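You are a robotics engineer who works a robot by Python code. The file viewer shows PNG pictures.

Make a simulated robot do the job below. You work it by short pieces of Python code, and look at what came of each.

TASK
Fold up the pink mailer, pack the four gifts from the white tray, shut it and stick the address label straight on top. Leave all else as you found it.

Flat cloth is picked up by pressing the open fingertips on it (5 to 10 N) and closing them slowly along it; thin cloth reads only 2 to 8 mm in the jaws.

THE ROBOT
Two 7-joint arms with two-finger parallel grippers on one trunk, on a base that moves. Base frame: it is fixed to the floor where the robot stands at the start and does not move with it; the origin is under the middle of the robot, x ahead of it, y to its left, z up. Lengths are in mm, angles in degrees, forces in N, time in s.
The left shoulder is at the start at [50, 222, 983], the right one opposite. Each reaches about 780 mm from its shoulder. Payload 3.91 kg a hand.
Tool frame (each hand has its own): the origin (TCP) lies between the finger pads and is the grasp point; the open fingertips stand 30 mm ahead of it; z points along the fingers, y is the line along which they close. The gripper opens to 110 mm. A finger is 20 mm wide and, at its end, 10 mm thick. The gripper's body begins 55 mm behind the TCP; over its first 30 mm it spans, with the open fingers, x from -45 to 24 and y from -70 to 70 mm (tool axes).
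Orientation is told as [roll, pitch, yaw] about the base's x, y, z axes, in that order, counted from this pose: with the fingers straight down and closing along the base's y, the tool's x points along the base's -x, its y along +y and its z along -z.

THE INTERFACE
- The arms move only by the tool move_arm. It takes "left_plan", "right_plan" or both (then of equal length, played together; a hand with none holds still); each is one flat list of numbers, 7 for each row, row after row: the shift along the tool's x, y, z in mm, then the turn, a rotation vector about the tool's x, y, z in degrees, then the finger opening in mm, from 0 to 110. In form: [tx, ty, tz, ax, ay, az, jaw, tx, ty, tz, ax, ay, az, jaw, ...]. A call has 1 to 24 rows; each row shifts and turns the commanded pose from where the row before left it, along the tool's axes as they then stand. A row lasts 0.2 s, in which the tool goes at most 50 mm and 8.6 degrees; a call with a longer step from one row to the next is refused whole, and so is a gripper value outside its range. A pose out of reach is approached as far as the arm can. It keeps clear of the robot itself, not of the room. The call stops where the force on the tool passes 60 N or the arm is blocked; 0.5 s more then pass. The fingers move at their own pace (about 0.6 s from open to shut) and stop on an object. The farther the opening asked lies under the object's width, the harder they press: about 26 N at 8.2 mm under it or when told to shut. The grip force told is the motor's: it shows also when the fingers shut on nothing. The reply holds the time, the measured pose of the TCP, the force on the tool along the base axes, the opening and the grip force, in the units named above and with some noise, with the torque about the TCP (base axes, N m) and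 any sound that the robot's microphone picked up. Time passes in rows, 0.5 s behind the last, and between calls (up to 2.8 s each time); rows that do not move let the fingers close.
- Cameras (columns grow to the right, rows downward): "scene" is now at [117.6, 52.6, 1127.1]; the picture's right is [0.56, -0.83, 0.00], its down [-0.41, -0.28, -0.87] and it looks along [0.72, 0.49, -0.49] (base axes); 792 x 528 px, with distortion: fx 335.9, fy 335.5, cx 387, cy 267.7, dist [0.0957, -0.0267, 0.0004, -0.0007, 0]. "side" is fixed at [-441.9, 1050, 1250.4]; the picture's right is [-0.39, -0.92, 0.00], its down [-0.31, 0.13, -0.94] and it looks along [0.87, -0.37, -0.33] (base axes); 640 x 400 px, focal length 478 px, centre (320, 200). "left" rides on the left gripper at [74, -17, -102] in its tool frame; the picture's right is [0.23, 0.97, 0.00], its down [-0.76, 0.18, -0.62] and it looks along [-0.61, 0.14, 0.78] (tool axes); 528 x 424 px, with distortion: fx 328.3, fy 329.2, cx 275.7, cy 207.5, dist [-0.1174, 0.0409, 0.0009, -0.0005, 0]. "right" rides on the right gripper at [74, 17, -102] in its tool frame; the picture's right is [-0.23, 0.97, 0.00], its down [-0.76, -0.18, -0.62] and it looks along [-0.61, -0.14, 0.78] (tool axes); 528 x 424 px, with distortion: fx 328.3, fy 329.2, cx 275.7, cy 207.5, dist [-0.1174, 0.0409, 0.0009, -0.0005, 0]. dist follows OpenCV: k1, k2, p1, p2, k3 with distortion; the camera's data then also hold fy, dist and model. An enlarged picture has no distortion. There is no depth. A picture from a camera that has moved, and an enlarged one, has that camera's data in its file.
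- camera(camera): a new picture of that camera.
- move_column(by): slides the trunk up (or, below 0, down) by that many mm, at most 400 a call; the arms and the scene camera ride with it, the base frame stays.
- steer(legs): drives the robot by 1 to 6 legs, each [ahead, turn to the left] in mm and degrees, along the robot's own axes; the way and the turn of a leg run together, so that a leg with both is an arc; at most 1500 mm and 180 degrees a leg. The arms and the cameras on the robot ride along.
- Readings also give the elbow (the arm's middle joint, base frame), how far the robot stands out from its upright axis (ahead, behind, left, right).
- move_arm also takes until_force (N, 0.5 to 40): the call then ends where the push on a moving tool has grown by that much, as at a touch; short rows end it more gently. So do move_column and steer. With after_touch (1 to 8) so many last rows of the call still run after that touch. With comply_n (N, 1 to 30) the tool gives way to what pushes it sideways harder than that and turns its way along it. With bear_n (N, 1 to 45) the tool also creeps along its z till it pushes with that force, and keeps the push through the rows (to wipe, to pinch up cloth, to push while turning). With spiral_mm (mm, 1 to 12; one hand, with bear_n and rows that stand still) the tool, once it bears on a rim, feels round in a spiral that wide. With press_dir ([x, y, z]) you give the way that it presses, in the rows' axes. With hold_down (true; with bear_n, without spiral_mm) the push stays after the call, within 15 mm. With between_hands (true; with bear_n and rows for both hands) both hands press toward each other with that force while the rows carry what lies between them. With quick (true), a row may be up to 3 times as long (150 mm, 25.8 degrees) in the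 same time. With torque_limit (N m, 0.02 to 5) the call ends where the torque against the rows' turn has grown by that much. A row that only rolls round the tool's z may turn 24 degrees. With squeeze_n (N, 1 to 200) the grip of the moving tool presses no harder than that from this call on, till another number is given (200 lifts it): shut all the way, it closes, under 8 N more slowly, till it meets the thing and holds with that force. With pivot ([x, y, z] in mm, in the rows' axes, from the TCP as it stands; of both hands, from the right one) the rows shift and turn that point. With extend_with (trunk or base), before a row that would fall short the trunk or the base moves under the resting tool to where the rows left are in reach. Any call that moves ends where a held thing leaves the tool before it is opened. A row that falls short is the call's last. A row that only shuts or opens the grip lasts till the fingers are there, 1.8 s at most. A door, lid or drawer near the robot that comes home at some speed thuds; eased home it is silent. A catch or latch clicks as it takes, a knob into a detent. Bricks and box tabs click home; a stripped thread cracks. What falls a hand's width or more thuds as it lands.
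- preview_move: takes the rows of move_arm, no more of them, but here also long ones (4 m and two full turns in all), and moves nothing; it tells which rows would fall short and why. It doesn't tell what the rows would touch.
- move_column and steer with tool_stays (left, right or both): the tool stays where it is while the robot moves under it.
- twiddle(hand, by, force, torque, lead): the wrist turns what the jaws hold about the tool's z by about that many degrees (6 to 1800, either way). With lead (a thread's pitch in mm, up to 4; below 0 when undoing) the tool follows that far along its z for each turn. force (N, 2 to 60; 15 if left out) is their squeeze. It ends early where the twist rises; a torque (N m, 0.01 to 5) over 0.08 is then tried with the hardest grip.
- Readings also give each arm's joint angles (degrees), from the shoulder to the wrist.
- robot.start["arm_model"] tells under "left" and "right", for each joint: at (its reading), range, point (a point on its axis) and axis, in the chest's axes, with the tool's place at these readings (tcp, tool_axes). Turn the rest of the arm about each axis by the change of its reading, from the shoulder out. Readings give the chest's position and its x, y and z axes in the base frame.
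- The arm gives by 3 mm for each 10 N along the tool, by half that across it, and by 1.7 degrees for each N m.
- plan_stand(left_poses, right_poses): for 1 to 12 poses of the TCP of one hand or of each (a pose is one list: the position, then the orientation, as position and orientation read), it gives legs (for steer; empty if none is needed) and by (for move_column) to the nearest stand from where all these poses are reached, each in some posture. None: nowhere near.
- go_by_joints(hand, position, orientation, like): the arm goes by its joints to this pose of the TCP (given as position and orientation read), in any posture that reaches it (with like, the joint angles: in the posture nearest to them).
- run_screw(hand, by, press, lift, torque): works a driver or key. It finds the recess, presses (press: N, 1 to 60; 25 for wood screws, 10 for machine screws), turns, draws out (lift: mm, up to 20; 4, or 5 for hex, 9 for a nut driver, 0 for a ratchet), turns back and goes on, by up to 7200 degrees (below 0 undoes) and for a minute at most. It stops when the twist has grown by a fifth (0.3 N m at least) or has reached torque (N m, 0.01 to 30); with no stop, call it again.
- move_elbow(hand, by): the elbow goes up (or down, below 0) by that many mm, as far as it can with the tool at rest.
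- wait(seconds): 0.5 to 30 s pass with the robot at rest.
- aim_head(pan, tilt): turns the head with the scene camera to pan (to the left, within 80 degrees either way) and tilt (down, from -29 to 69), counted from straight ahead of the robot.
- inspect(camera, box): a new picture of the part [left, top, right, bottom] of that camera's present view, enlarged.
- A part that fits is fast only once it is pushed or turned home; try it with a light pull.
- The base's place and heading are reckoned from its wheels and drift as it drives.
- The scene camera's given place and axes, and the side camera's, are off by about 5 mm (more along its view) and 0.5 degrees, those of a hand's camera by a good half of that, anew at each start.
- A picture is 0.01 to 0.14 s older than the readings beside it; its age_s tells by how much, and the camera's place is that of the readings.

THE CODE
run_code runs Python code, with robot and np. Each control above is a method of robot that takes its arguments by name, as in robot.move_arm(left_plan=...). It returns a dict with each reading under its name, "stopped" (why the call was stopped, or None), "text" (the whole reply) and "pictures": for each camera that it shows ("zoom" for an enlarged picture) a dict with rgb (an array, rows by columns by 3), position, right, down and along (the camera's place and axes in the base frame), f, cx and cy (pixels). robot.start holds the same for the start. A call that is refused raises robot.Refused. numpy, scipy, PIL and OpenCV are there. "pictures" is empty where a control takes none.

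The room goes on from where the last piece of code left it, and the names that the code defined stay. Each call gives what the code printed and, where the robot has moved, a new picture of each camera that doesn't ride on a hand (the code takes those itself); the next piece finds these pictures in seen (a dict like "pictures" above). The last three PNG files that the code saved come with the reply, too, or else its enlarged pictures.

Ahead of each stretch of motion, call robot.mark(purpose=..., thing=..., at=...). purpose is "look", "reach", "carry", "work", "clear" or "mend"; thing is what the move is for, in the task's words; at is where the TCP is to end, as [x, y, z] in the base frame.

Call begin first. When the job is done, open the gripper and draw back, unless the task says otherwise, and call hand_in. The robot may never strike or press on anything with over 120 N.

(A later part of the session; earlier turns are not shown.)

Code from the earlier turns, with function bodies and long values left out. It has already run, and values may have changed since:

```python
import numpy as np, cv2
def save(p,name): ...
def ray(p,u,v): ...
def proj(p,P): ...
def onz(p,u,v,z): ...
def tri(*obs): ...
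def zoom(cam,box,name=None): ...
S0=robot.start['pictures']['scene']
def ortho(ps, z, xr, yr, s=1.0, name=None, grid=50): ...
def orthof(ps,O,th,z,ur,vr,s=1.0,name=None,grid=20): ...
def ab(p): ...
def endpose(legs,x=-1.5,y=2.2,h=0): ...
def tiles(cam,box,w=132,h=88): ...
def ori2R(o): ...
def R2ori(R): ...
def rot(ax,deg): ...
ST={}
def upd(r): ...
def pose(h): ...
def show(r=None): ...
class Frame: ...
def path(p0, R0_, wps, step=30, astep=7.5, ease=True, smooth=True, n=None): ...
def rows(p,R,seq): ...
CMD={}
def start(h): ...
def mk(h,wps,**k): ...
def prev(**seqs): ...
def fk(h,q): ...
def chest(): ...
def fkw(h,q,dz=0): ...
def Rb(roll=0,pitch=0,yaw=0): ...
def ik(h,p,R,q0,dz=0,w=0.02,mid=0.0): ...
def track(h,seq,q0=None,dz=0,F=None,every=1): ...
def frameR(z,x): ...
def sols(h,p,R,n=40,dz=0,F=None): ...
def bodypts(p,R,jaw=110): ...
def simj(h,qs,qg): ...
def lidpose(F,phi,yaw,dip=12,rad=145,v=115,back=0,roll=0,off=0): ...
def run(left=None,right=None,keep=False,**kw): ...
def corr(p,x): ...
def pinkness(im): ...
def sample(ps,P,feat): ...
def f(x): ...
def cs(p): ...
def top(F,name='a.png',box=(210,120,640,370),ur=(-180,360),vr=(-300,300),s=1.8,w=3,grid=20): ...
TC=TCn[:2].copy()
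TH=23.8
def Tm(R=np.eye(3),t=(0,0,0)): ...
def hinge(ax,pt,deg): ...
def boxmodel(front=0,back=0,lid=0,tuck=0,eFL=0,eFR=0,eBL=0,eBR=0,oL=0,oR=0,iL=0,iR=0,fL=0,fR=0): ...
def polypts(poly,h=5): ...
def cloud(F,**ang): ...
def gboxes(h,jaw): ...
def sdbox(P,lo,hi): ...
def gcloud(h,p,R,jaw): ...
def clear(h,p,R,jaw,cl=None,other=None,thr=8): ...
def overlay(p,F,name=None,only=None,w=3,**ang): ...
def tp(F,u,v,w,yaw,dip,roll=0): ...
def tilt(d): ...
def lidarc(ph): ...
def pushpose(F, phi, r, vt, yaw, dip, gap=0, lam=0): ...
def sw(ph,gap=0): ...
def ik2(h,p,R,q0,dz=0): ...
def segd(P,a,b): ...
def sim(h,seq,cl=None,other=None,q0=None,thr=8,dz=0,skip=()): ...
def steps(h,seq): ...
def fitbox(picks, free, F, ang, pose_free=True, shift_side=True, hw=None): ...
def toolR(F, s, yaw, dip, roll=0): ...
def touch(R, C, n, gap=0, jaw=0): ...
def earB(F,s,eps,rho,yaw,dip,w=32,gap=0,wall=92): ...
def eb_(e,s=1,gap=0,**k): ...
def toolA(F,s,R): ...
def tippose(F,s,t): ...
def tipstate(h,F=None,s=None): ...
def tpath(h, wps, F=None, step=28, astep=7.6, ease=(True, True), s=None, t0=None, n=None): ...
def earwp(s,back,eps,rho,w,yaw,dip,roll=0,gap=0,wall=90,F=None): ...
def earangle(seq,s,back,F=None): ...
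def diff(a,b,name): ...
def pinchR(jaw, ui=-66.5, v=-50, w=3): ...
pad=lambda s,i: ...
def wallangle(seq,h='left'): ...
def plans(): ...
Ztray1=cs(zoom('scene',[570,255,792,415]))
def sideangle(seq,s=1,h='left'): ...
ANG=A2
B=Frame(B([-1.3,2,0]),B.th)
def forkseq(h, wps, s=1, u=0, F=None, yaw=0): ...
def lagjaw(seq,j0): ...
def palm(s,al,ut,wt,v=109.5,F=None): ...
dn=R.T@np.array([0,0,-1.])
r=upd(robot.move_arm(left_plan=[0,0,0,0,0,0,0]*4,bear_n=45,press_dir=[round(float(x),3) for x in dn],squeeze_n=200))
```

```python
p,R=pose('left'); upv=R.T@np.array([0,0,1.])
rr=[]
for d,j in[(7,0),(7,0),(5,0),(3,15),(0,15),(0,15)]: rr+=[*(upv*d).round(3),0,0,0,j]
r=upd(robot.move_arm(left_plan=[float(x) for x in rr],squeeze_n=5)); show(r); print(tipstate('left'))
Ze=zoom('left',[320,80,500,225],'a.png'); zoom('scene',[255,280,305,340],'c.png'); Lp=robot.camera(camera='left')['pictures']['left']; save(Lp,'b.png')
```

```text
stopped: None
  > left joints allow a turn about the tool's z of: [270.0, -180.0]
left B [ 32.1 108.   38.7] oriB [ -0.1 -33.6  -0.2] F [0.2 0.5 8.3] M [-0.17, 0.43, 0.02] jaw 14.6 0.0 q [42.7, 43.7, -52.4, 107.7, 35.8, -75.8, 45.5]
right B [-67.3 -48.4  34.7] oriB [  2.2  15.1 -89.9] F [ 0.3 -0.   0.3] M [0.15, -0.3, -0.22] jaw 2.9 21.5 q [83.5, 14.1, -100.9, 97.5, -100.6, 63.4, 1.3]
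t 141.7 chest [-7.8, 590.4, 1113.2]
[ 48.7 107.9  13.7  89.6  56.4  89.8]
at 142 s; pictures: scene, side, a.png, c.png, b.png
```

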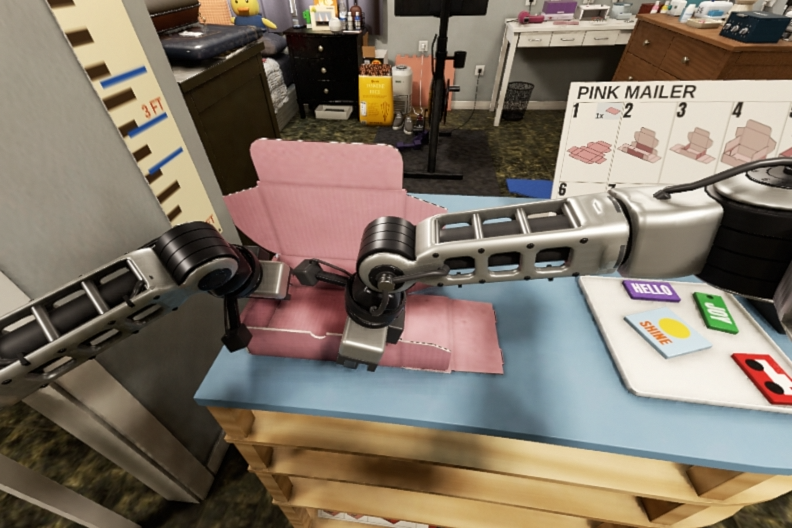

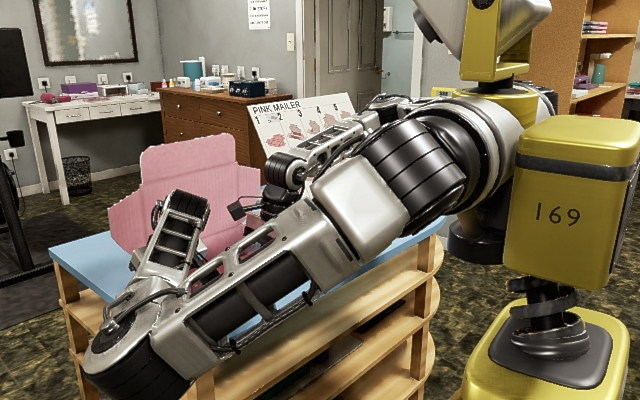

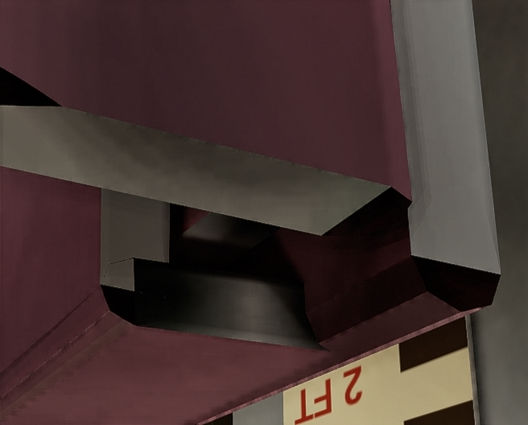

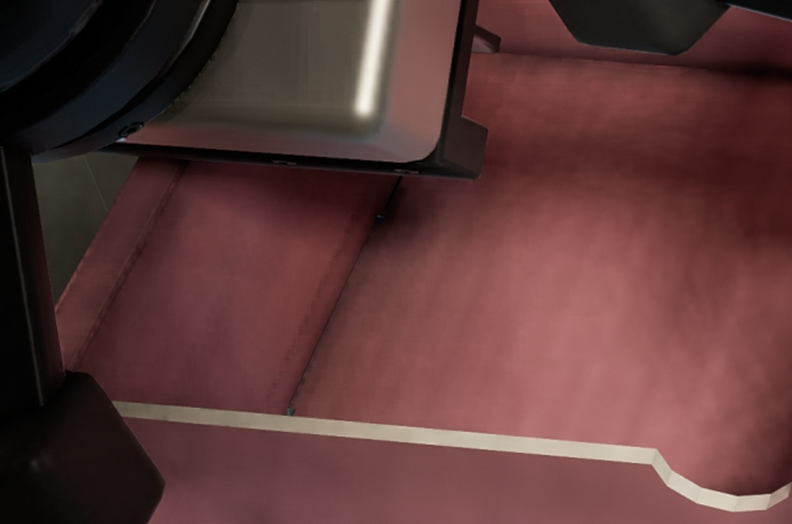

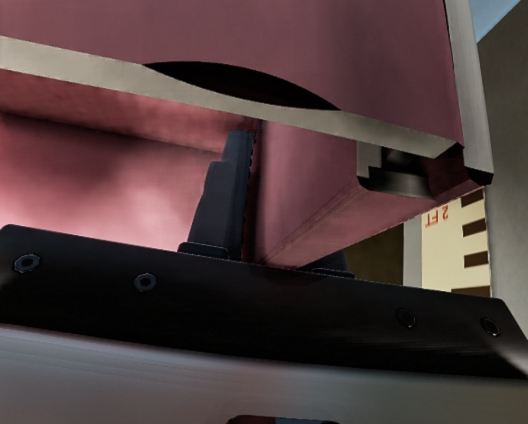

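```python
rr=[]
for d,j in[(5,20),(5,20),(0,20)]: rr+=[*(upv*d).round(3),0,0,0,j]
r=upd(robot.move_arm(left_plan=[float(x) for x in rr])); show(r); print(tipstate('left'))
Lp=robot.camera(camera='left')['pictures']['left']; save(Lp,'b.png')
Ze=zoom('left',[290,30,470,175],'a.png'); zoom('scene',[255,280,305,340],'c.png');
```

```text
stopped: None
  > left joints allow a turn about the tool's z of: [270.0, -180.0]
left B [ 32.8 107.8  42.1] oriB [ -0.5 -33.9   0.1] F [ 1.1 -0.2  0. ] M [0.0, 0.0, -0.03] jaw 19.7 0.1 q [42.8, 43.9, -52.0, 108.5, 36.0, -76.0, 45.8]
right B [-67.3 -48.2  34.7] oriB [  2.1  15.1 -89.8] F [-0.2 -1.1  3. ] M [0.11, -0.24, -0.11] jaw 2.9 21.8 q [83.5, 14.1, -100.8, 97.5, -100.5, 63.4, 1.3]
t 143.3 chest [-7.6, 590.8, 1113.2]
[ 49.5 107.6  17.2  89.2  56.1  89.3]
at 143 s; pictures: scene, side, b.png, a.png, c.png
```

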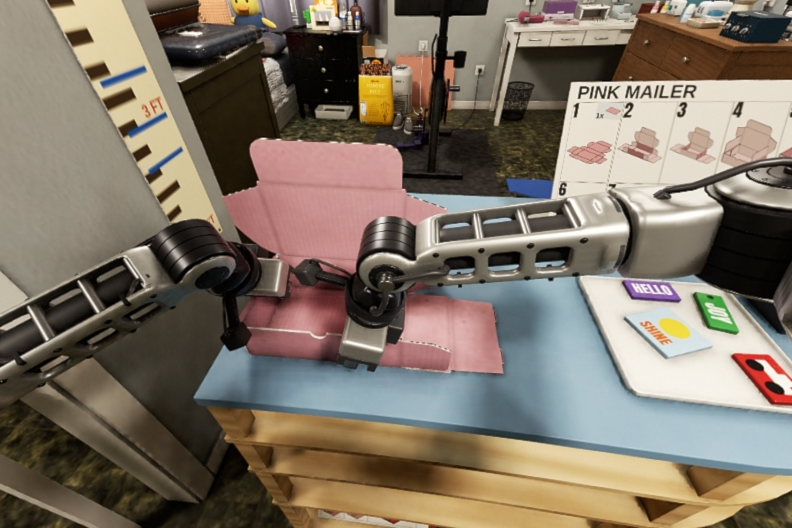

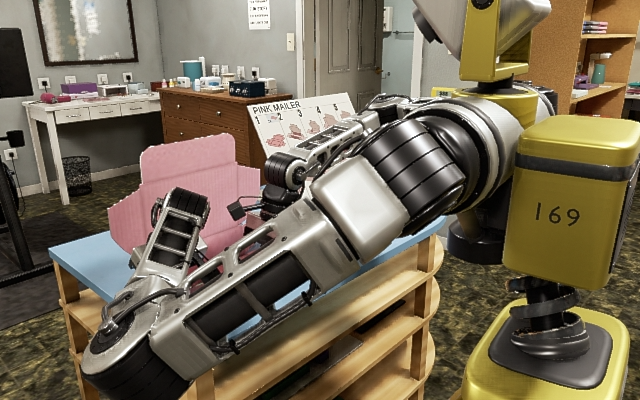

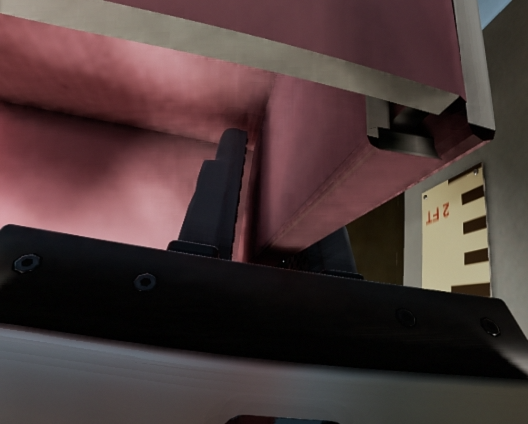

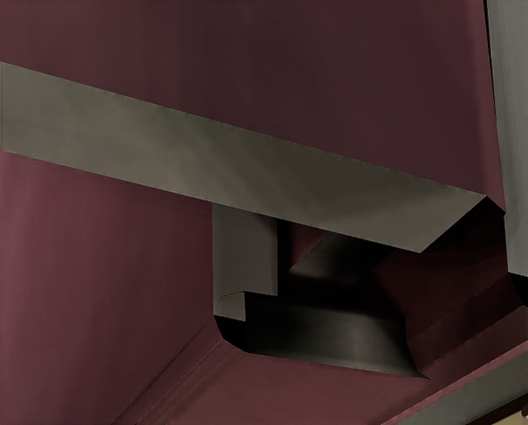

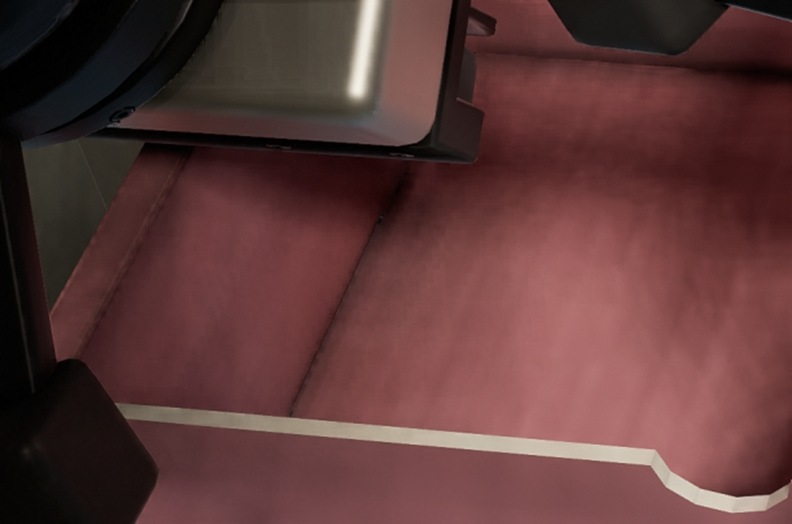

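```python
def extra(r):
    for l in r['text'].split('\n'):
        if any(w in l.lower() for w in('sound','click','heard','microphone','thud','crack')): print('  SOUND>',l)
    return r
def zoom(cam,box,name=None):
    z=extra(robot.inspect(camera=cam,box=[int(round(b)) for b in box]))['pictures']['zoom']
    if name: save(z,name)
    return z
def cam(c,name=None):
    z=extra(robot.camera(camera=c))['pictures'][c]
    if name: save(z,name)
    return z
ANG.update(iL=180,oL=90,eFL=90,eBL=90,back=87,front=87,lid=7,eBR=-31,eFR=0)
robot.mark(purpose="reach",thing="pink mailer left wall",at=list(pose('left')[0]))
r=upd(robot.move_arm(left_plan=[0,0.4,0,0,0,0,0]+[0,0,0,0,0,0,0]*2,squeeze_n=18)); show(r)
p,R=pose('right'); print(tipstate('right'))
t0=tipstate('right')
w=[(t0[0],t0[1],t0[2]+30,t0[3],t0[4],t0[5],20),(t0[0]-6,t0[1]-14,82,t0[3]+3,t0[4]-3,t0[5]*0.85,20),(-100,-125,80,24,52,t0[5]*0.3,0),(-102,-152,42,30,42,0,0)]
sR=[(p+[0,0,2],R,20)]+tpath('right',w,step=28)
oth=('left',*pose('left'),9)
sim('right',sR,cloud(B,**ANG),oth,thr=6,skip=('table/f',)); print(steps('right',sR)); prev(right=sR);
```

```text
stopped: None
  > left joints allow a turn about the tool's z of: [270.0, -180.0]
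left B [ 33.1 108.9  41.5] oriB [ -0.5 -34.   -0. ] F [0.6 0.5 0.5] M [0.04, -0.02, -0.03] jaw 9.2 16.4 q [42.8, 44.1, -51.9, 108.6, 36.1, -75.9, 45.6]
right B [-67.3 -48.2  34.7] oriB [  2.1  15.2 -89.9] F [ 0.8 -1.5  2.8] M [0.15, -0.22, -0.13] jaw 2.9 21.4 q [83.5, 14.1, -100.8, 97.5, -100.5, 63.4, 1.1]
t 144.5 chest [-7.6, 590.8, 1113.2]
[-66.2 -40.3   5.8   7.9  74.7  82.3]
r 0 ['base/f+ 3', 'front/F- 3'] 
r 1 ['front/F- 3'] 
r 2 ['front/f- 2'] 
r 3 ['front/f- 3'] 
r 10 ['j4=137'] 
r 11 ['j4=138'] 
r 12 ['j4=138'] 
r 13 ['j4=138'] [  70.   57. -101.  138. -153.   41.  -42.]
(np.float64(26.21116216423835), np.float64(7.122859327545364))
{'right': 14} every row is in reach
at 145 s; pictures: scene, side
```

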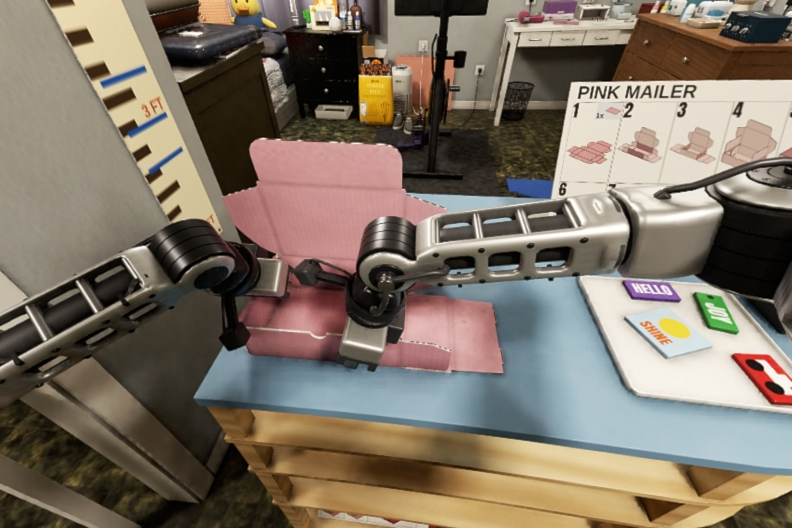

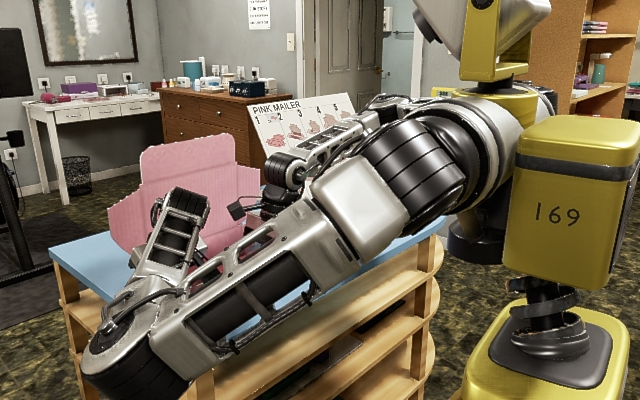

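```python
w=[(t0[0],t0[1],t0[2]+30,t0[3],t0[4],t0[5],30),(t0[0]-2,t0[1]-8,78,t0[3]+1,t0[4]-1,t0[5]*0.96,30),(-100,-118,82,16,54,t0[5]*0.35,0),(-102,-152,40,20,42,0,0)]
sR=[(p,R,30)]+tpath('right',w,step=28)
sim('right',sR,cloud(B,**ANG),oth,thr=6,skip=('table/f','base/f'))
robot.mark(purpose="reach",thing="pink mailer front-right ear",at=list(sR[-1][0]))
r=run(right=sR); print(tipstate('right'))
Za=cs(zoom('scene',[230,240,530,400])); overlay(Za,B,'a.png',**ANG); save(Za,'b.png')
```

```text
r 0 ['front/body 5'] 
r 4 ['front/f- 6'] 
r 14 [] [  77.   58. -107.  134. -137.   30.  -60.]
stopped: None
  > right joints allow a turn about the tool's z of: [300.0, -150.0]
left B [ 32.9 109.   41.7] oriB [ -0.3 -34.1  -0. ] F [-0.3  0.9  1.7] M [0.14, -0.09, -0.01] jaw 9.2 14.4 q [42.6, 44.1, -52.1, 108.5, 35.7, -75.8, 45.8]
right B [-109.  -171.5   59. ] oriB [ 47.7   0.4 -19.5] F [0.4 0.1 0.2] M [-0.03, 0.0, -0.03] jaw 0.0 20.6 q [76.1, 57.8, -106.1, 132.8, -135.4, 30.2, -62.2]
t 148.1 chest [-7.3, 591.3, 1117.1]
[-101.7 -150.6   38.8   19.2   42.3    0.5]
at 148 s; pictures: scene, side, a.png, b.png
```

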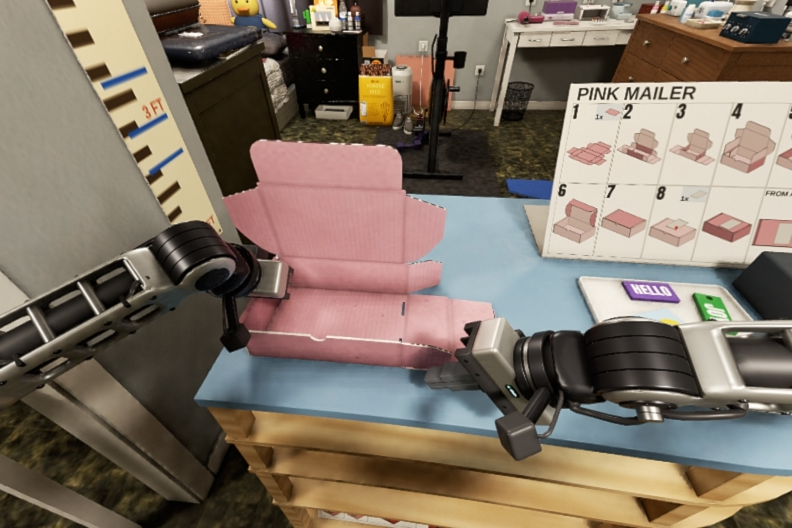

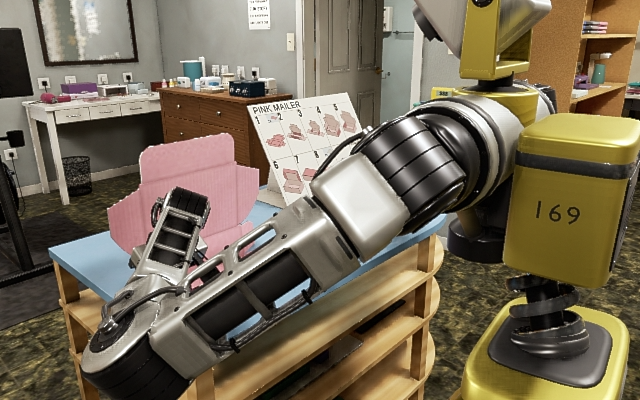

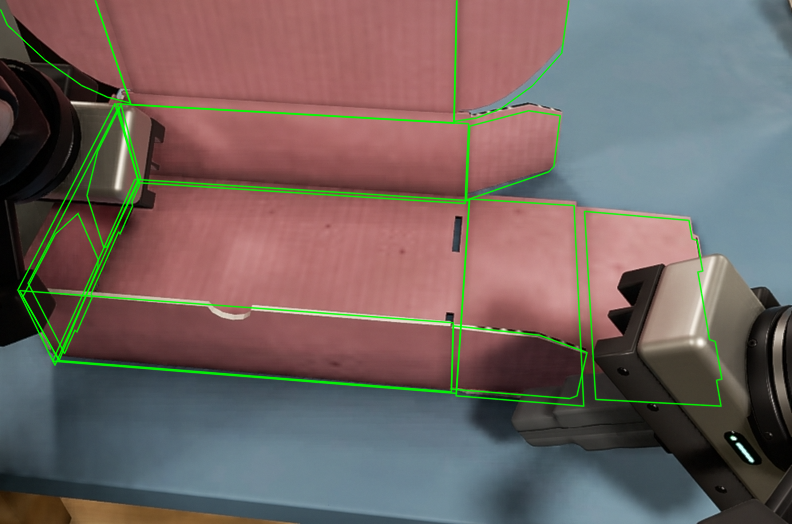

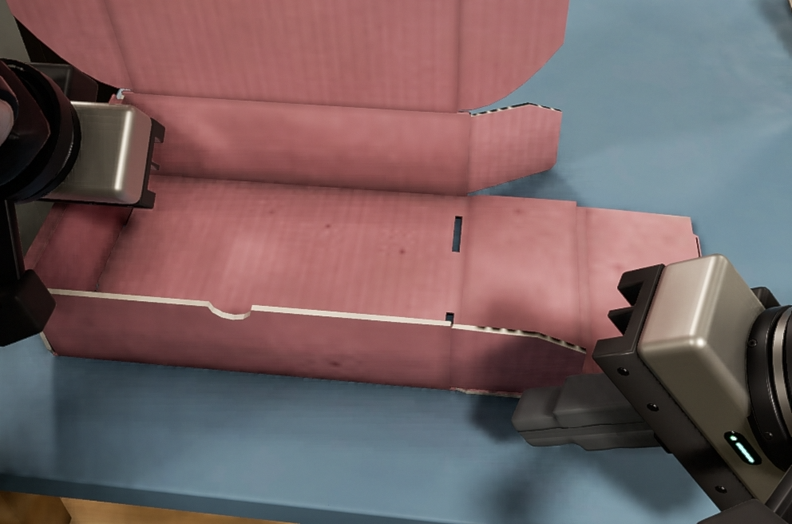

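```python
picks=[(Za,(457,234),'base',(37.3,-105.7)),(Za,(691,218),'iR',(65.5,-251.5)),(Za,(576,202),'oR',(72,-179.5)),(Za,(209,302),'front',(-138.3,11)),(Za,(252,305),'front',(-138.3,-11)),(Za,(453,322),'front',(-138.3,-109.3)),(Za,(585,350),'eFR',(-120.5,-175.5)),
(Za,(470,116),'back',(136.5,-109.3)),(Za,(122,95),'back',(136.5,109.3)),(Za,(561,111),'eBR',(120.5,-175.5)),(Za,(555,166),'eBR',(77,-175.5)),(Za,(565,42),'fR',(198,-159)),(Za,(58,355),'base',(-72,109.3,0)),(Za,(160,176),'base',(69,97))]
B2,A2=fitbox(picks,['front','back','eBR','eFR','lid'],B,ANG); B=B2; ANG=A2; print(B.th,ab(B.o))
TF=Frame([TC[0],TC[1],800.5],TH)
orthof([cs(p) for p in [S0]+Zc0] if False else [cs(S0)],TF.o,TF.th,801,(-20,580),(-1060,-440),1.5,'a.png',20)
orthof([Ztray1],TF.o,TF.th,801,(-20,580),(-1060,-440),1.5,'b.png',20);
```

```text
dpose [ 4.8 -0.1 -0.7] side [0. 0. 0.] {'front': 84.2, 'back': 83.8, 'eBR': -31.2, 'eFR': 0.8, 'lid': 7.0}
res [0.3 0.9 0.7 0.3 0.4 0.9 0.2 0.7 1.4 0.7 0.9 1.3 1.7 0.4]
24.30267382756288 [ 144.6 -153.1]
at 148 s; pictures: a.png, b.png
```

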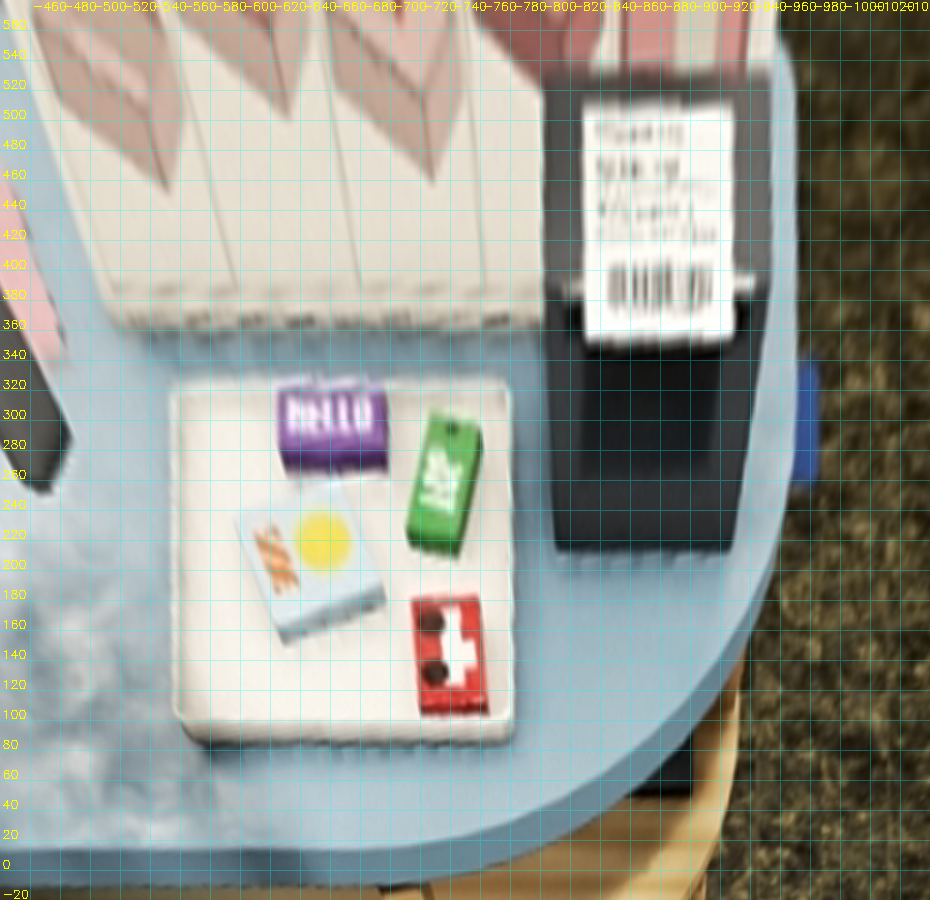

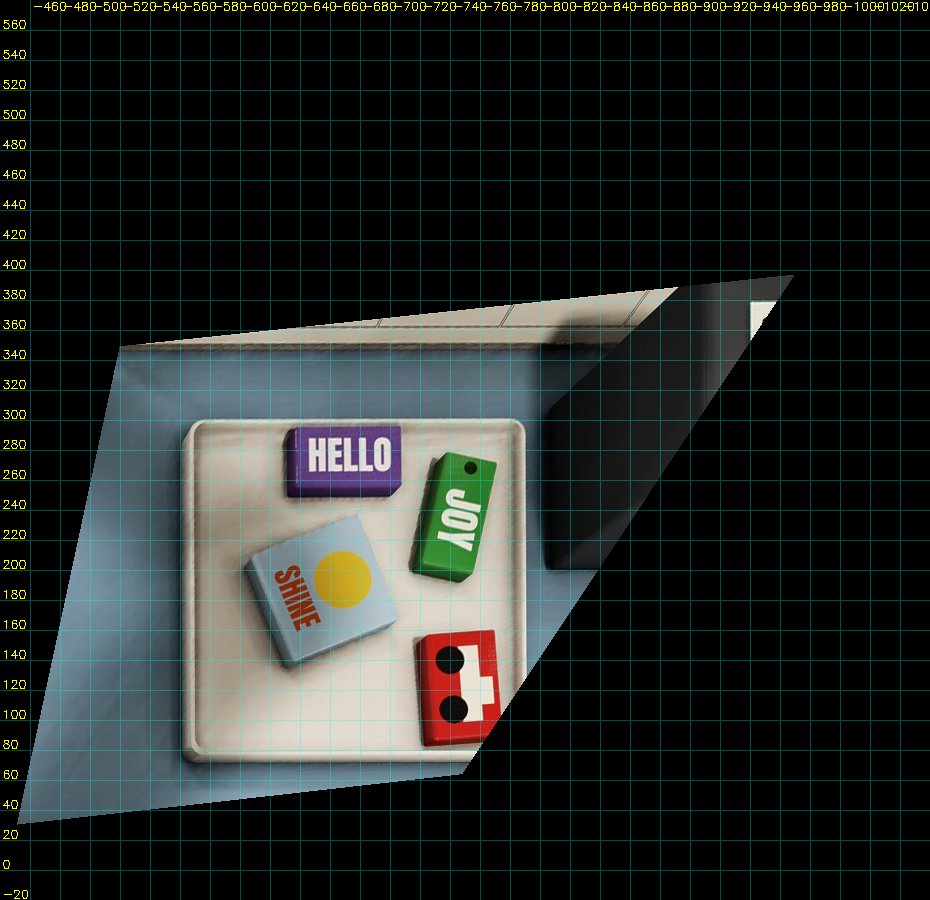

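```python
import inspect as _i
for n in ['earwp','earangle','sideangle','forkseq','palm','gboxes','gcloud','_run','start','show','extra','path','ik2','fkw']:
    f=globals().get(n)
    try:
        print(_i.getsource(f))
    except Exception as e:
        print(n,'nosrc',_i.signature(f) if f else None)
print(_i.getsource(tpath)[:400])
cam('scene','s.png'); cam('right','r.png'); cam('left','l.png')
```

```text
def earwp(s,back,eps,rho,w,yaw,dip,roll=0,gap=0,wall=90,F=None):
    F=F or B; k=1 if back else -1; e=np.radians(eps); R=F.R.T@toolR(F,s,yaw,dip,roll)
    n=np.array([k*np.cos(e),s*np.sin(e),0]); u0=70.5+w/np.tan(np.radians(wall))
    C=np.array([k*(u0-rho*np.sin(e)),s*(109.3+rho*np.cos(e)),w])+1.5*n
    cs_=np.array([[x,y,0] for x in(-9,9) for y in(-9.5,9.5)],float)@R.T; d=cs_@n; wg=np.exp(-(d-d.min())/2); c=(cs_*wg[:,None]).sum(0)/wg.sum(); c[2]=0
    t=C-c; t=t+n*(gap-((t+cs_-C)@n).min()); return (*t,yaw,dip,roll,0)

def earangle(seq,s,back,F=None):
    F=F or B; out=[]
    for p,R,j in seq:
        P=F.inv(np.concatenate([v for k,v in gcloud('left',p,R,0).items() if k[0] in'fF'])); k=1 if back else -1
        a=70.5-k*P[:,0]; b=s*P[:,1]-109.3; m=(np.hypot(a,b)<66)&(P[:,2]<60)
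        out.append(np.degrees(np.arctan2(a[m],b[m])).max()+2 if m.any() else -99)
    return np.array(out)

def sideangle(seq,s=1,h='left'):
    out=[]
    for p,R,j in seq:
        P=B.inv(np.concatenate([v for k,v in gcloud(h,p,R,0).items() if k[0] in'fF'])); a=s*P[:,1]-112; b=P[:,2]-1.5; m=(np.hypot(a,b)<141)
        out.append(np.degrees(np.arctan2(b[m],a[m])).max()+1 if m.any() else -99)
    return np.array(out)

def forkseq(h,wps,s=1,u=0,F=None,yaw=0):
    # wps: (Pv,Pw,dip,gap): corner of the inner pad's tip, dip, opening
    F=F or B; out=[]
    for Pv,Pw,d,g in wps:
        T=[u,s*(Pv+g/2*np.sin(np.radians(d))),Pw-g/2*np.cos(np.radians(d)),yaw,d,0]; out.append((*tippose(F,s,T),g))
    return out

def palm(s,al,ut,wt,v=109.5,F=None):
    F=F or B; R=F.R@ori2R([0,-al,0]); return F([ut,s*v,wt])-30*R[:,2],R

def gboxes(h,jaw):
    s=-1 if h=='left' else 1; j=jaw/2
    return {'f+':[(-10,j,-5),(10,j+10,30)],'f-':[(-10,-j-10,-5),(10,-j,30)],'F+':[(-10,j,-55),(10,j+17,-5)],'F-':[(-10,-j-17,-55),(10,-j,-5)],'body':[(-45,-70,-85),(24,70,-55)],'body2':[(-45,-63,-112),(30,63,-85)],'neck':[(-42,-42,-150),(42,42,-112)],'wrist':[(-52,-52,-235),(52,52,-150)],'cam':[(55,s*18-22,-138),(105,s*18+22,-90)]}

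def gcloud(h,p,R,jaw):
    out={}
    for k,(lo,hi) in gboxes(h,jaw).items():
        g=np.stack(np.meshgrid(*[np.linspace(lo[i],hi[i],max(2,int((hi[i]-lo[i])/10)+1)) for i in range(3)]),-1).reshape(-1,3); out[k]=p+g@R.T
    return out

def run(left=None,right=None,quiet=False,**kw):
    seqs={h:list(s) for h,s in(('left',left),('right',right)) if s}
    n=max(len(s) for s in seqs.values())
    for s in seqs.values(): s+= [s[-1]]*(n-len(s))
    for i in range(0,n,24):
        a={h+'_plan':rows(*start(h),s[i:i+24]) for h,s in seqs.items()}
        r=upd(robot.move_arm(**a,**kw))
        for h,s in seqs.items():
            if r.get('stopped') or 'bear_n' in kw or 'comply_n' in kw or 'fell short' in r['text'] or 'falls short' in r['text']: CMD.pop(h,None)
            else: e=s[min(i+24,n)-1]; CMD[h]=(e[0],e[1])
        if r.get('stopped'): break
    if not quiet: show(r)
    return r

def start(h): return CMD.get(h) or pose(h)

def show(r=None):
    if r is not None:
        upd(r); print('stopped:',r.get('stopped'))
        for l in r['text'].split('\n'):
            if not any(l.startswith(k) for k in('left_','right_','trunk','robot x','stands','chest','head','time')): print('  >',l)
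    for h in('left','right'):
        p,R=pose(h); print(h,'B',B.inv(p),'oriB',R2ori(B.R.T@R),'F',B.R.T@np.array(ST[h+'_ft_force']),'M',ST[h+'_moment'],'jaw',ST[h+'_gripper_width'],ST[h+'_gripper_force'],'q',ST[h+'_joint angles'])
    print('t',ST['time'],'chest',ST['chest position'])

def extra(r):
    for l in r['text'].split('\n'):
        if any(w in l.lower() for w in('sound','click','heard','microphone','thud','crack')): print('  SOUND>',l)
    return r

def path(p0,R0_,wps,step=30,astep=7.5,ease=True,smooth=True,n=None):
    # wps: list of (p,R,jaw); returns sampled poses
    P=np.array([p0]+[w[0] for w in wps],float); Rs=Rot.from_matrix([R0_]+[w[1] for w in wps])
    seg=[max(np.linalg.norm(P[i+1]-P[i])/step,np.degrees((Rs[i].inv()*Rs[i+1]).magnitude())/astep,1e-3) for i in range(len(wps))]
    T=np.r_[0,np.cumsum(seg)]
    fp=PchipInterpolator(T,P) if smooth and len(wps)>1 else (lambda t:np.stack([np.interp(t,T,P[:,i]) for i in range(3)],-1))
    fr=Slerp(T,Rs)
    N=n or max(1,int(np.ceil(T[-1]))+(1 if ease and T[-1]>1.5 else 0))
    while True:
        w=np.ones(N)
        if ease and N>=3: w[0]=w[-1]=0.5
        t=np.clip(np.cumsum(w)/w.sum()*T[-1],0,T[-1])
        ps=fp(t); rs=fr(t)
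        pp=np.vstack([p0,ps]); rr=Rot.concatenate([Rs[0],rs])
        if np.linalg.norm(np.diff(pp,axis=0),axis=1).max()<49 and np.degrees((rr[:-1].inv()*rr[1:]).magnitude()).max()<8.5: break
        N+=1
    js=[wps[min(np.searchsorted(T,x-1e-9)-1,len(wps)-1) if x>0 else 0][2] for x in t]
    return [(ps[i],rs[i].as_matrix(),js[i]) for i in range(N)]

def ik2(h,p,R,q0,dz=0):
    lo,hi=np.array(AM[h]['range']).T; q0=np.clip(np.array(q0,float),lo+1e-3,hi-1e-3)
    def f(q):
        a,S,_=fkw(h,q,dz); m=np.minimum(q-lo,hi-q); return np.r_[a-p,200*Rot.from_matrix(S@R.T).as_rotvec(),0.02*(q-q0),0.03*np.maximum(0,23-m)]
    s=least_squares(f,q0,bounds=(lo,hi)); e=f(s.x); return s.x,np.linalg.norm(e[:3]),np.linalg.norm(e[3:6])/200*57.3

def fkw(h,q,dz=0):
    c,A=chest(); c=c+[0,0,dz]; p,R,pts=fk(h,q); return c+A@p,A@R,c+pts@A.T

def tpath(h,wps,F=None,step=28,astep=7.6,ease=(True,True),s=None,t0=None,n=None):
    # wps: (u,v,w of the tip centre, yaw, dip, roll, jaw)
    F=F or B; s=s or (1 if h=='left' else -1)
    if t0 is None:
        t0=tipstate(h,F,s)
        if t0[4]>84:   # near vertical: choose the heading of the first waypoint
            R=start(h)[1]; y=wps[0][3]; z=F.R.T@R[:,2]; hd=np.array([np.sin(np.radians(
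at 148 s; pictures: s.png, r.png, l.png
```

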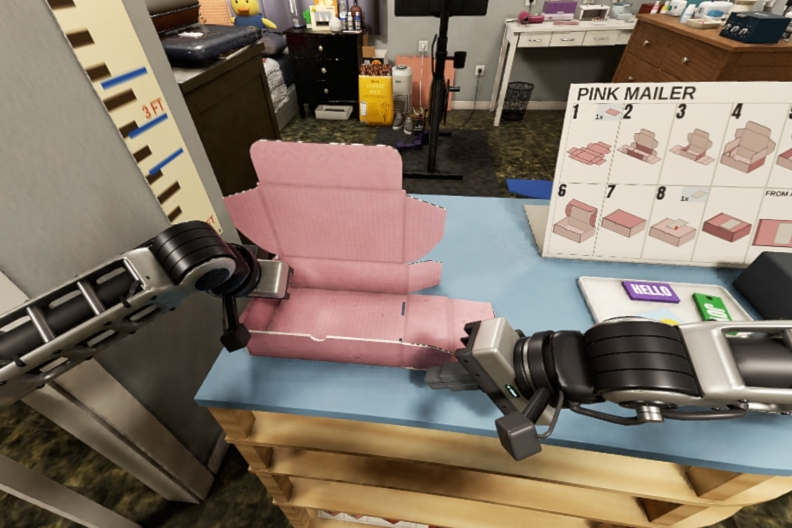

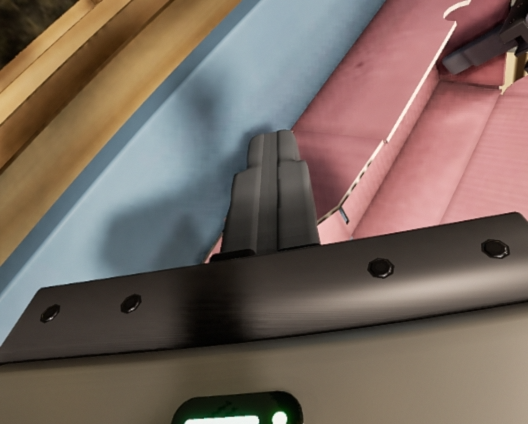

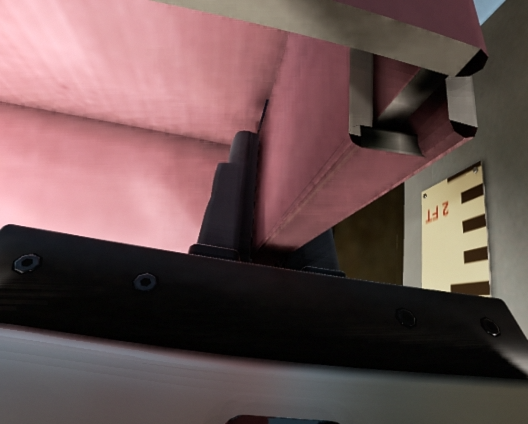

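```python
show()
Z=cs(zoom('scene',(200,120,530,400)))
overlay(Z,B,'a.png',**ANG)
print('tip',tipstate('right'), tipstate('left'))
EF=[(0,44,36,30,42),(45,44,36,18,44),(90,44,34,2,47),(125,42,31,-13,52),(148,40,29,-21,55),(171,40,28,-23,56)]
wF=[earwp(-1,False,*e,wall=84) for e in EF]
for w in wF: print(np.round(w,1))
seq=tpath('right',wF,step=22)
print(len(seq),earangle(seq,-1,False).round(0))
ea_=earangle(seq,-1,False)
pl,Rl=pose('left')
q=sim('right',seq,lambda i:cloud(B,**{**ANG,'eFR':max(0,ea_[i])}),other=('left',pl,Rl,9),thr=8)
```

```text
left B [ 26.7 109.5  41.7] oriB [ -0.3 -34.1   0.7] F [-0.3  0.9  1.7] M [0.14, -0.09, -0.01] jaw 9.2 14.4 q [42.6, 44.1, -52.1, 108.5, 35.7, -75.8, 45.8]
right B [-111.5 -172.9   59. ] oriB [ 47.7   0.4 -18.8] F [0.4 0.1 0.2] M [-0.03, 0.0, -0.03] jaw 0.0 20.6 q [76.1, 57.8, -106.1, 132.8, -135.4, 30.2, -62.2]
t 148.1 chest [-7.3, 591.3, 1117.1]
tip [-104.5 -151.8   38.8   18.4   42.3    0.5] [ 43.5 109.5  16.9  90.2  55.9  89.6]
[ -86.8 -153.9   36.    30.    42.     0.     0. ]
[ -54.7 -145.1   36.    18.    44.     0.     0. ]
[ -28.9 -118.1   34.     2.    47.     0.     0. ]
[-28.5 -92.   31.  -13.   52.    0.    0. ]
[-39.9 -80.3  29.  -21.   55.    0.    0. ]
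[-54.3 -73.6  28.  -23.   56.    0.    0. ]
11 [-23.  -9.  17.  40.  64.  84. 103. 121. 135. 161. 177.]
r 1 ['eFR/f+ 3'] 
r 2 ['eFR/f+ -1'] 
r 3 ['eFR/f+ -1'] 
r 4 ['eFR/f+ 0'] 
r 5 ['eFR/f+ 0'] 
r 6 ['eFR/f+ 1'] 
r 7 ['eFR/f+ 3'] 
r 8 ['eFR/f+ 3'] 
r 9 ['eFR/f+ 4'] 
r 10 ['front/f+ 6', 'eFR/f+ 4'] [  80.   28.  -96.   93.  -74.   55. -141.]
at 148 s; pictures: a.png
```

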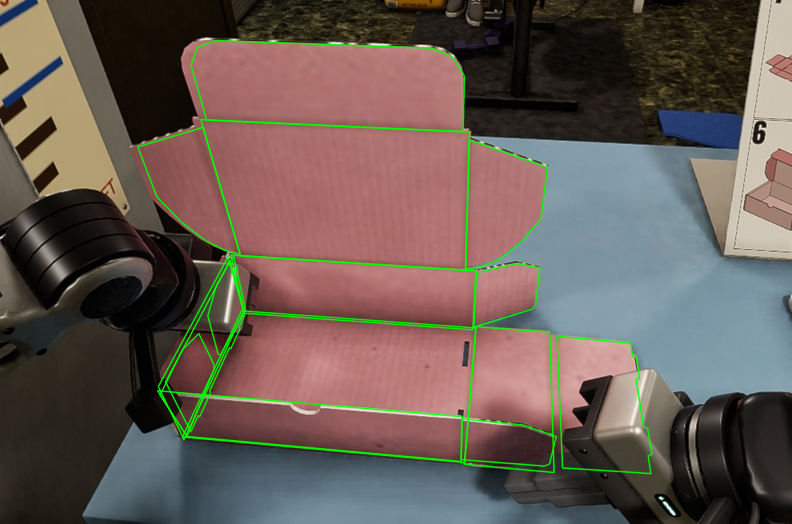

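```python
def minclear(h,p,R,jaw,obs,skipf=()):
    G=gboxes(h,jaw); best=(1e9,'')
    for k,P in obs.items():
        L=(P-p)@R
        for g,b in G.items():
            if k in skipf and g[0] in 'fF': continue
            d=sdbox(L,*b).min()-1.5
            if d<best[0]: best=(d,k+'/'+g)
    lowest=min(P[:,2].min() for P in gcloud(h,p,R,jaw).values())-803.5
    if lowest<best[0]: best=(lowest,'table')
    return best
import itertools
lc={'L_'+k:v for k,v in gcloud('left',pl,Rl,9).items() if k in('body','body2','cam','neck','F+','F-')}
for eps,rho in[(-31,42),(0,42),(45,44),(90,44),(120,42),(145,42),(165,40)]:
    cl=cloud(B,**{**ANG,'eFR':83,'eBR':eps}); obs={k:cl[k][::2] for k in('front','lid','fR','eFR','eBR','back','tuck')}; obs.update(lc)
    out=[]
    for yaw,dip,roll in itertools.product(range(-20,91,10),range(25,71,5),(0,)):
        t=earwp(-1,True,eps,rho,36,yaw,dip,roll,wall=84); p,R=tippose(B,-1,t)
        d=minclear('right',p,R,0,obs,skipf=('eBR','back'))
        out.append((round(d[0]),yaw,dip,roll,d[1]))
    out.sort(reverse=True); print(eps,out[:9])
```

```text
-31 [(21, -20, 35, 0, 'fR/body'), (15, 10, 30, 0, 'table'), (15, 0, 30, 0, 'table'), (15, -10, 35, 0, 'fR/body'), (15, -10, 30, 0, 'table'), (15, -20, 30, 0, 'table'), (13, -20, 40, 0, 'fR/body'), (12, 20, 30, 0, 'fR/body'), (10, 30, 30, 0, 'fR/body')]
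0 [(24, -20, 35, 0, 'table'), (23, -10, 35, 0, 'fR/body'), (22, 80, 35, 0, 'fR/body'), (20, 70, 35, 0, 'fR/body'), (20, 0, 35, 0, 'fR/body'), (19, 60, 35, 0, 'fR/body'), (18, 50, 35, 0, 'fR/body'), (18, 10, 35, 0, 'fR/body'), (17, 40, 35, 0, 'fR/body')]
45 [(26, 70, 45, 0, 'table'), (25, 80, 45, 0, 'eFR/body'), (25, 70, 40, 0, 'table'), (25, 60, 40, 0, 'table'), (25, 50, 40, 0, 'table'), (25, 40, 40, 0, 'table'), (24, 80, 40, 0, 'eFR/body'), (24, 80, 35, 0, 'eFR/body'), (24, 70, 35, 0, 'table')]
90 [(23, 40, 35, 0, 'eFR/f-'), (21, 40, 40, 0, 'fR/body'), (18, 50, 45, 0, 'eFR/f-'), (18, 50, 40, 0, 'eFR/f-'), (18, 50, 35, 0, 'eFR/f-'), (18, 30, 35, 0, 'fR/body'), (16, 50, 50, 0, 'fR/body'), (15, 50, 30, 0, 'table'), (15, 40, 45, 0, 'fR/body')]
120 [(15, 20, 30, 0, 'table'), (14, 30, 35, 0, 'eFR/F-'), (14, 30, 30, 0, 'eFR/F-'), (14, 20, 35, 0, 'fR/body'), (13, 30, 40, 0, 'fR/body'), (12, 40, 40, 0, 'eFR/F-'), (12, 40, 35, 0, 'eFR/F-'), (12, 40, 30, 0, 'eFR/F-'), (11, 90, 65, 0, 'eFR/F-')]
145 [(10, 40, 45, 0, 'fR/body'), (10, 30, 35, 0, 'eFR/F-'), (10, 30, 30, 0, 'eFR/F-'), (8, 30, 40, 0, 'fR/body'), (8, 20, 30, 0, 'fR/body'), (7, 90, 65, 0, 'lid/body'), (7, 90, 60, 0, 'eFR/body'), (7, 80, 60, 0, 'eFR/body'), (6, 40, 40, 0, 'eFR/F-')]
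165 [(5, 30, 25, 0, 'table'), (4, 40, 40, 0, 'eFR/body'), (4, 30, 30, 0, 'fR/body'), (3, 90, 60, 0, 'fR/body'), (2, 40, 35, 0, 'eFR/body'), (1, 30, 35, 0, 'fR/body'), (0, 40, 30, 0, 'eFR/body'), (-2, 90, 55, 0, 'eFR/body'), (-2, 70, 55, 0, 'eFR/body')]
at 148 s; pictures: none, as the robot has not moved
```

```python
for efr in (83,0):
  print('eFR',efr)
  for eps,rho in[(120,42),(145,42),(165,40),(165,32)]:
    cl=cloud(B,**{**ANG,'eFR':efr,'eBR':eps}); obs={k:cl[k][::3] for k in('front','lid','fR','eFR','eBR','back')}; obs.update({k:v[::2] for k,v in lc.items() if k in('L_body','L_cam','L_body2')})
    out=[]
    for yaw,dip,roll in itertools.product(range(20,91,10),range(30,66,5),(-60,-40,-20,0,20,40,60)):
        t=earwp(-1,True,eps,rho,38,yaw,dip,roll,wall=84); p,R=tippose(B,-1,t)
        G=gboxes('right',0); best=(1e9,'')
        for k,P in obs.items():
            L=(P-p)@R
            for g,b in G.items():
                if k in('eBR','back') and g[0] in 'fF': continue
                d=sdbox(L,*b).min()-1.5
                if d<best[0]: best=(d,k+'/'+g)
        out.append((round(best[0]),yaw,dip,roll,best[1]))
    out.sort(reverse=True); print(eps,rho,out[:8])
```

```text
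eFR 83
120 42 [(22, 30, 55, -40, 'eFR/F+'), (21, 50, 65, -60, 'fR/body'), (21, 40, 65, -40, 'eFR/f-'), (21, 20, 50, -20, 'fR/body'), (21, 20, 45, -20, 'eFR/F-'), (20, 50, 60, -60, 'eFR/F-'), (20, 40, 55, -60, 'eFR/F+'), (20, 30, 50, -40, 'eFR/F+')]
145 42 [(26, 60, 60, -60, 'eFR/F-'), (25, 50, 50, -60, 'eFR/F-'), (24, 70, 60, -60, 'eFR/F-'), (24, 40, 50, -40, 'eFR/F-'), (23, 60, 55, -60, 'eFR/F-'), (22, 80, 60, -60, 'lid/body'), (22, 60, 65, -60, 'fR/body'), (22, 30, 35, -40, 'eFR/F+')]
165 40 [(22, 70, 55, -60, 'front/cam'), (21, 50, 50, -40, 'front/cam'), (20, 60, 55, -60, 'front/cam'), (17, 30, 30, -20, 'eFR/body'), (16, 80, 55, -60, 'eFR/body'), (16, 40, 45, -40, 'fR/body'), (16, 30, 35, -20, 'fR/body'), (15, 70, 60, -60, 'lid/body')]
165 32 [(21, 70, 55, -60, 'front/cam'), (19, 60, 55, -60, 'fR/body'), (19, 50, 50, -40, 'lid/body'), (18, 30, 30, -40, 'fR/body'), (17, 60, 50, -40, 'lid/body'), (17, 30, 30, -20, 'fR/body'), (16, 40, 40, -40, 'front/cam'), (15, 80, 55, -60, 'lid/body')]
eFR 0
120 42 [(40, 60, 60, -60, 'fR/body'), (39, 70, 60, -60, 'lid/body'), (37, 50, 55, -40, 'lid/body'), (35, 60, 55, -60, 'eFR/cam'), (35, 50, 50, -40, 'eFR/cam'), (34, 70, 55, -60, 'front/cam'), (34, 60, 65, -60, 'fR/body'), (33, 50, 55, -60, 'eFR/cam')]
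145 42 [(29, 80, 55, -60, 'front/cam'), (28, 70, 60, -60, 'lid/body'), (28, 70, 55, -60, 'front/cam'), (28, 60, 60, -60, 'fR/body'), (28, 60, 55, -60, 'front/cam'), (28, 50, 50, -40, 'front/cam'), (27, 50, 55, -40, 'lid/body'), (25, 60, 55, -40, 'lid/body')]
165 40 [(22, 70, 55, -60, 'front/cam'), (21, 50, 50, -40, 'front/cam'), (20, 60, 55, -60, 'front/cam'), (20, 60, 50, -40, 'lid/body'), (18, 70, 50, -40, 'lid/body'), (17, 80, 55, -60, 'lid/body'), (16, 80, 50, -40, 'eFR/body'), (16, 50, 40, -20, 'eFR/body2')]
165 32 [(21, 70, 55, -60, 'front/cam'), (19, 60, 55, -60, 'fR/body'), (19, 50, 50, -40, 'lid/body'), (18, 50, 40, -20, 'lid/body'), (17, 60, 50, -40, 'lid/body'), (16, 70, 50, -40, 'lid/body'), (15, 80, 55, -60, 'lid/body'), (14, 80, 50, -40, 'lid/body')]
at 148 s; pictures: none, as the robot has not moved
```

```python
wR=[(-22,-90,32,-14,53,0,0),(-14,-128,40,-8,47,0,0),(10,-185,45,-8,40,0,0),(75,-203,42,-10,35,0,0),(125,-185,38,-10,32,0,0),(131,-160,37,-8,32,0,0)]
EB2=[(-31,44,37,-5,32,0),(0,42,37,2,33,0),(45,44,37,15,37,-5),(90,44,38,28,45,-20),(120,42,38,36,50,-35),(145,42,38,44,50,-40),(168,40,38,50,50,-40)]
wB=[earwp(-1,True,e,rho,w,y,d,r_,wall=84) for e,rho,w,y,d,r_ in EB2]
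for w in wB: print(np.round(w,1))
seqF=tpath('right',wF,step=22)
CMD['right']=seqF[-1][:2]
seqB=tpath('right',wR+wB,step=26)
CMD.clear()
eb_ang=earangle(seqB,-1,True); ef_ang=earangle(seqB,-1,False)
print(len(seqB),eb_ang.round(0))
k0=[i for i,s in enumerate(seqB) if B.inv(s[0]+30*s[1][:,2])[0]>120][0]
q2=sim('right',seqB,lambda i:cloud(B,**{**ANG,'eFR':max(83,ef_ang[i]) if i<4 else 83,'eBR':max(-31,eb_ang[i]) if i>k0+1 else -31}),other=('left',pl,Rl,9),q0=q,thr=10)
```

```text
[ 107.3 -141.2   37.    -5.    32.     0.     0. ]
[  85.1 -151.1   37.     2.    33.     0.     0. ]
[  52.6 -148.9   37.    15.    37.    -5.     0. ]
[  36.9 -119.9   38.    28.    45.   -20.     0. ]
[ 30.5 -96.8  38.   36.   50.  -35.    0. ]
[ 41.6 -82.3  38.   44.   50.  -40.    0. ]
[ 56.2 -74.5  38.   50.   50.  -40.    0. ]
22 [-99. -99. -99. -99. -99. -99. -99. -99. -99. -99. -99. -99. -36. -15.
   6.  37.  58.  85. 102. 127. 159. 175.]
r 0 ['eFR/f+ 3'] 
r 1 ['eFR/f+ 3'] 
r 2 ['eFR/f+ 1'] 
r 7 ['j7=-168'] 
r 8 ['j7=-172'] 
r 9 ['j7=-172', 'ERR 2'] 
r 10 ['j7=-172', 'ERR 9'] 
r 11 ['eBR/f+ 9', 'j7=-172', 'ERR 9'] 
r 12 ['eBR/f- 0', 'j7=-172'] 
r 13 ['eBR/f- -5'] 
r 14 ['eBR/f+ -5'] 
r 15 ['eBR/f+ -2'] 
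r 16 ['eBR/f+ -1', 'fR/body 9'] 
r 17 ['eBR/f+ 0'] 
r 18 ['eBR/f+ 1'] 
r 19 ['eBR/f+ 3'] 
r 20 ['eBR/f+ 4'] 
r 21 ['back/f- 8', 'eBR/f+ 5'] [  43.   17.  -53.  101. -150.   75. -105.]
at 148 s; pictures: none, as the robot has not moved
```

```python
wR=[(-22,-90,32,-14,53,0,0),(-14,-128,40,-4,47,-3,0),(10,-182,45,5,40,-8,0),(75,-200,42,10,35,-12,0),(125,-185,39,10,32,-15,0),(131,-160,38,10,32,-15,0)]
EB2=[(-31,44,38,10,32,-15),(0,42,38,12,33,-15),(45,44,38,18,37,-18),(90,44,38,28,45,-27),(120,42,38,36,50,-35),(145,42,38,44,50,-40),(168,40,38,50,50,-40)]
wB=[earwp(-1,True,e,rho,w,y,d,r_,wall=84) for e,rho,w,y,d,r_ in EB2]
CMD['right']=seqF[-1][:2]
seqB=tpath('right',wR+wB,step=26)
CMD.clear()
eb_ang=earangle(seqB,-1,True); ef_ang=earangle(seqB,-1,False)
print(len(seqB),eb_ang.round(0))
k0=[i for i,s in enumerate(seqB) if B.inv(s[0]+30*s[1][:,2])[0]>120][0]
q2=sim('right',seqB,lambda i:cloud(B,**{**ANG,'eFR':max(83,ef_ang[i]) if i<4 else 83,'eBR':max(-31,eb_ang[i]) if i>k0+1 else -31}),other=('left',pl,Rl,9),q0=q,thr=10)
prev(right=seqF)
```

```text
20 [-99. -99. -99. -99. -99. -99. -99. -99. -99. -99. -99. -40. -19.   4.
  34.  65.  95. 126. 159. 175.]
r 0 ['eFR/f+ 3'] 
r 1 ['eFR/f+ 3'] 
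r 2 ['eFR/f+ 1'] 
r 8 ['j7=-166'] 
r 9 ['j7=-171'] 
r 10 ['eBR/f+ 8', 'j7=-172'] 
r 11 ['eBR/f+ 3', 'j7=-169'] 
r 12 ['eBR/f- -6', 'j7=-164'] 
r 13 ['eBR/f+ -4'] 
r 14 ['eBR/f+ -1'] 
r 15 ['eBR/f+ -1'] 
r 16 ['eBR/f+ 1'] 
r 17 ['eBR/f+ 3'] 
r 18 ['eBR/f+ 4'] 
r 19 ['back/f- 8', 'eBR/f+ 5'] [  51.   22.  -63.  101. -146.   70.  -97.]
{'right': 11} every row is in reach
at 148 s; pictures: scene, side
```

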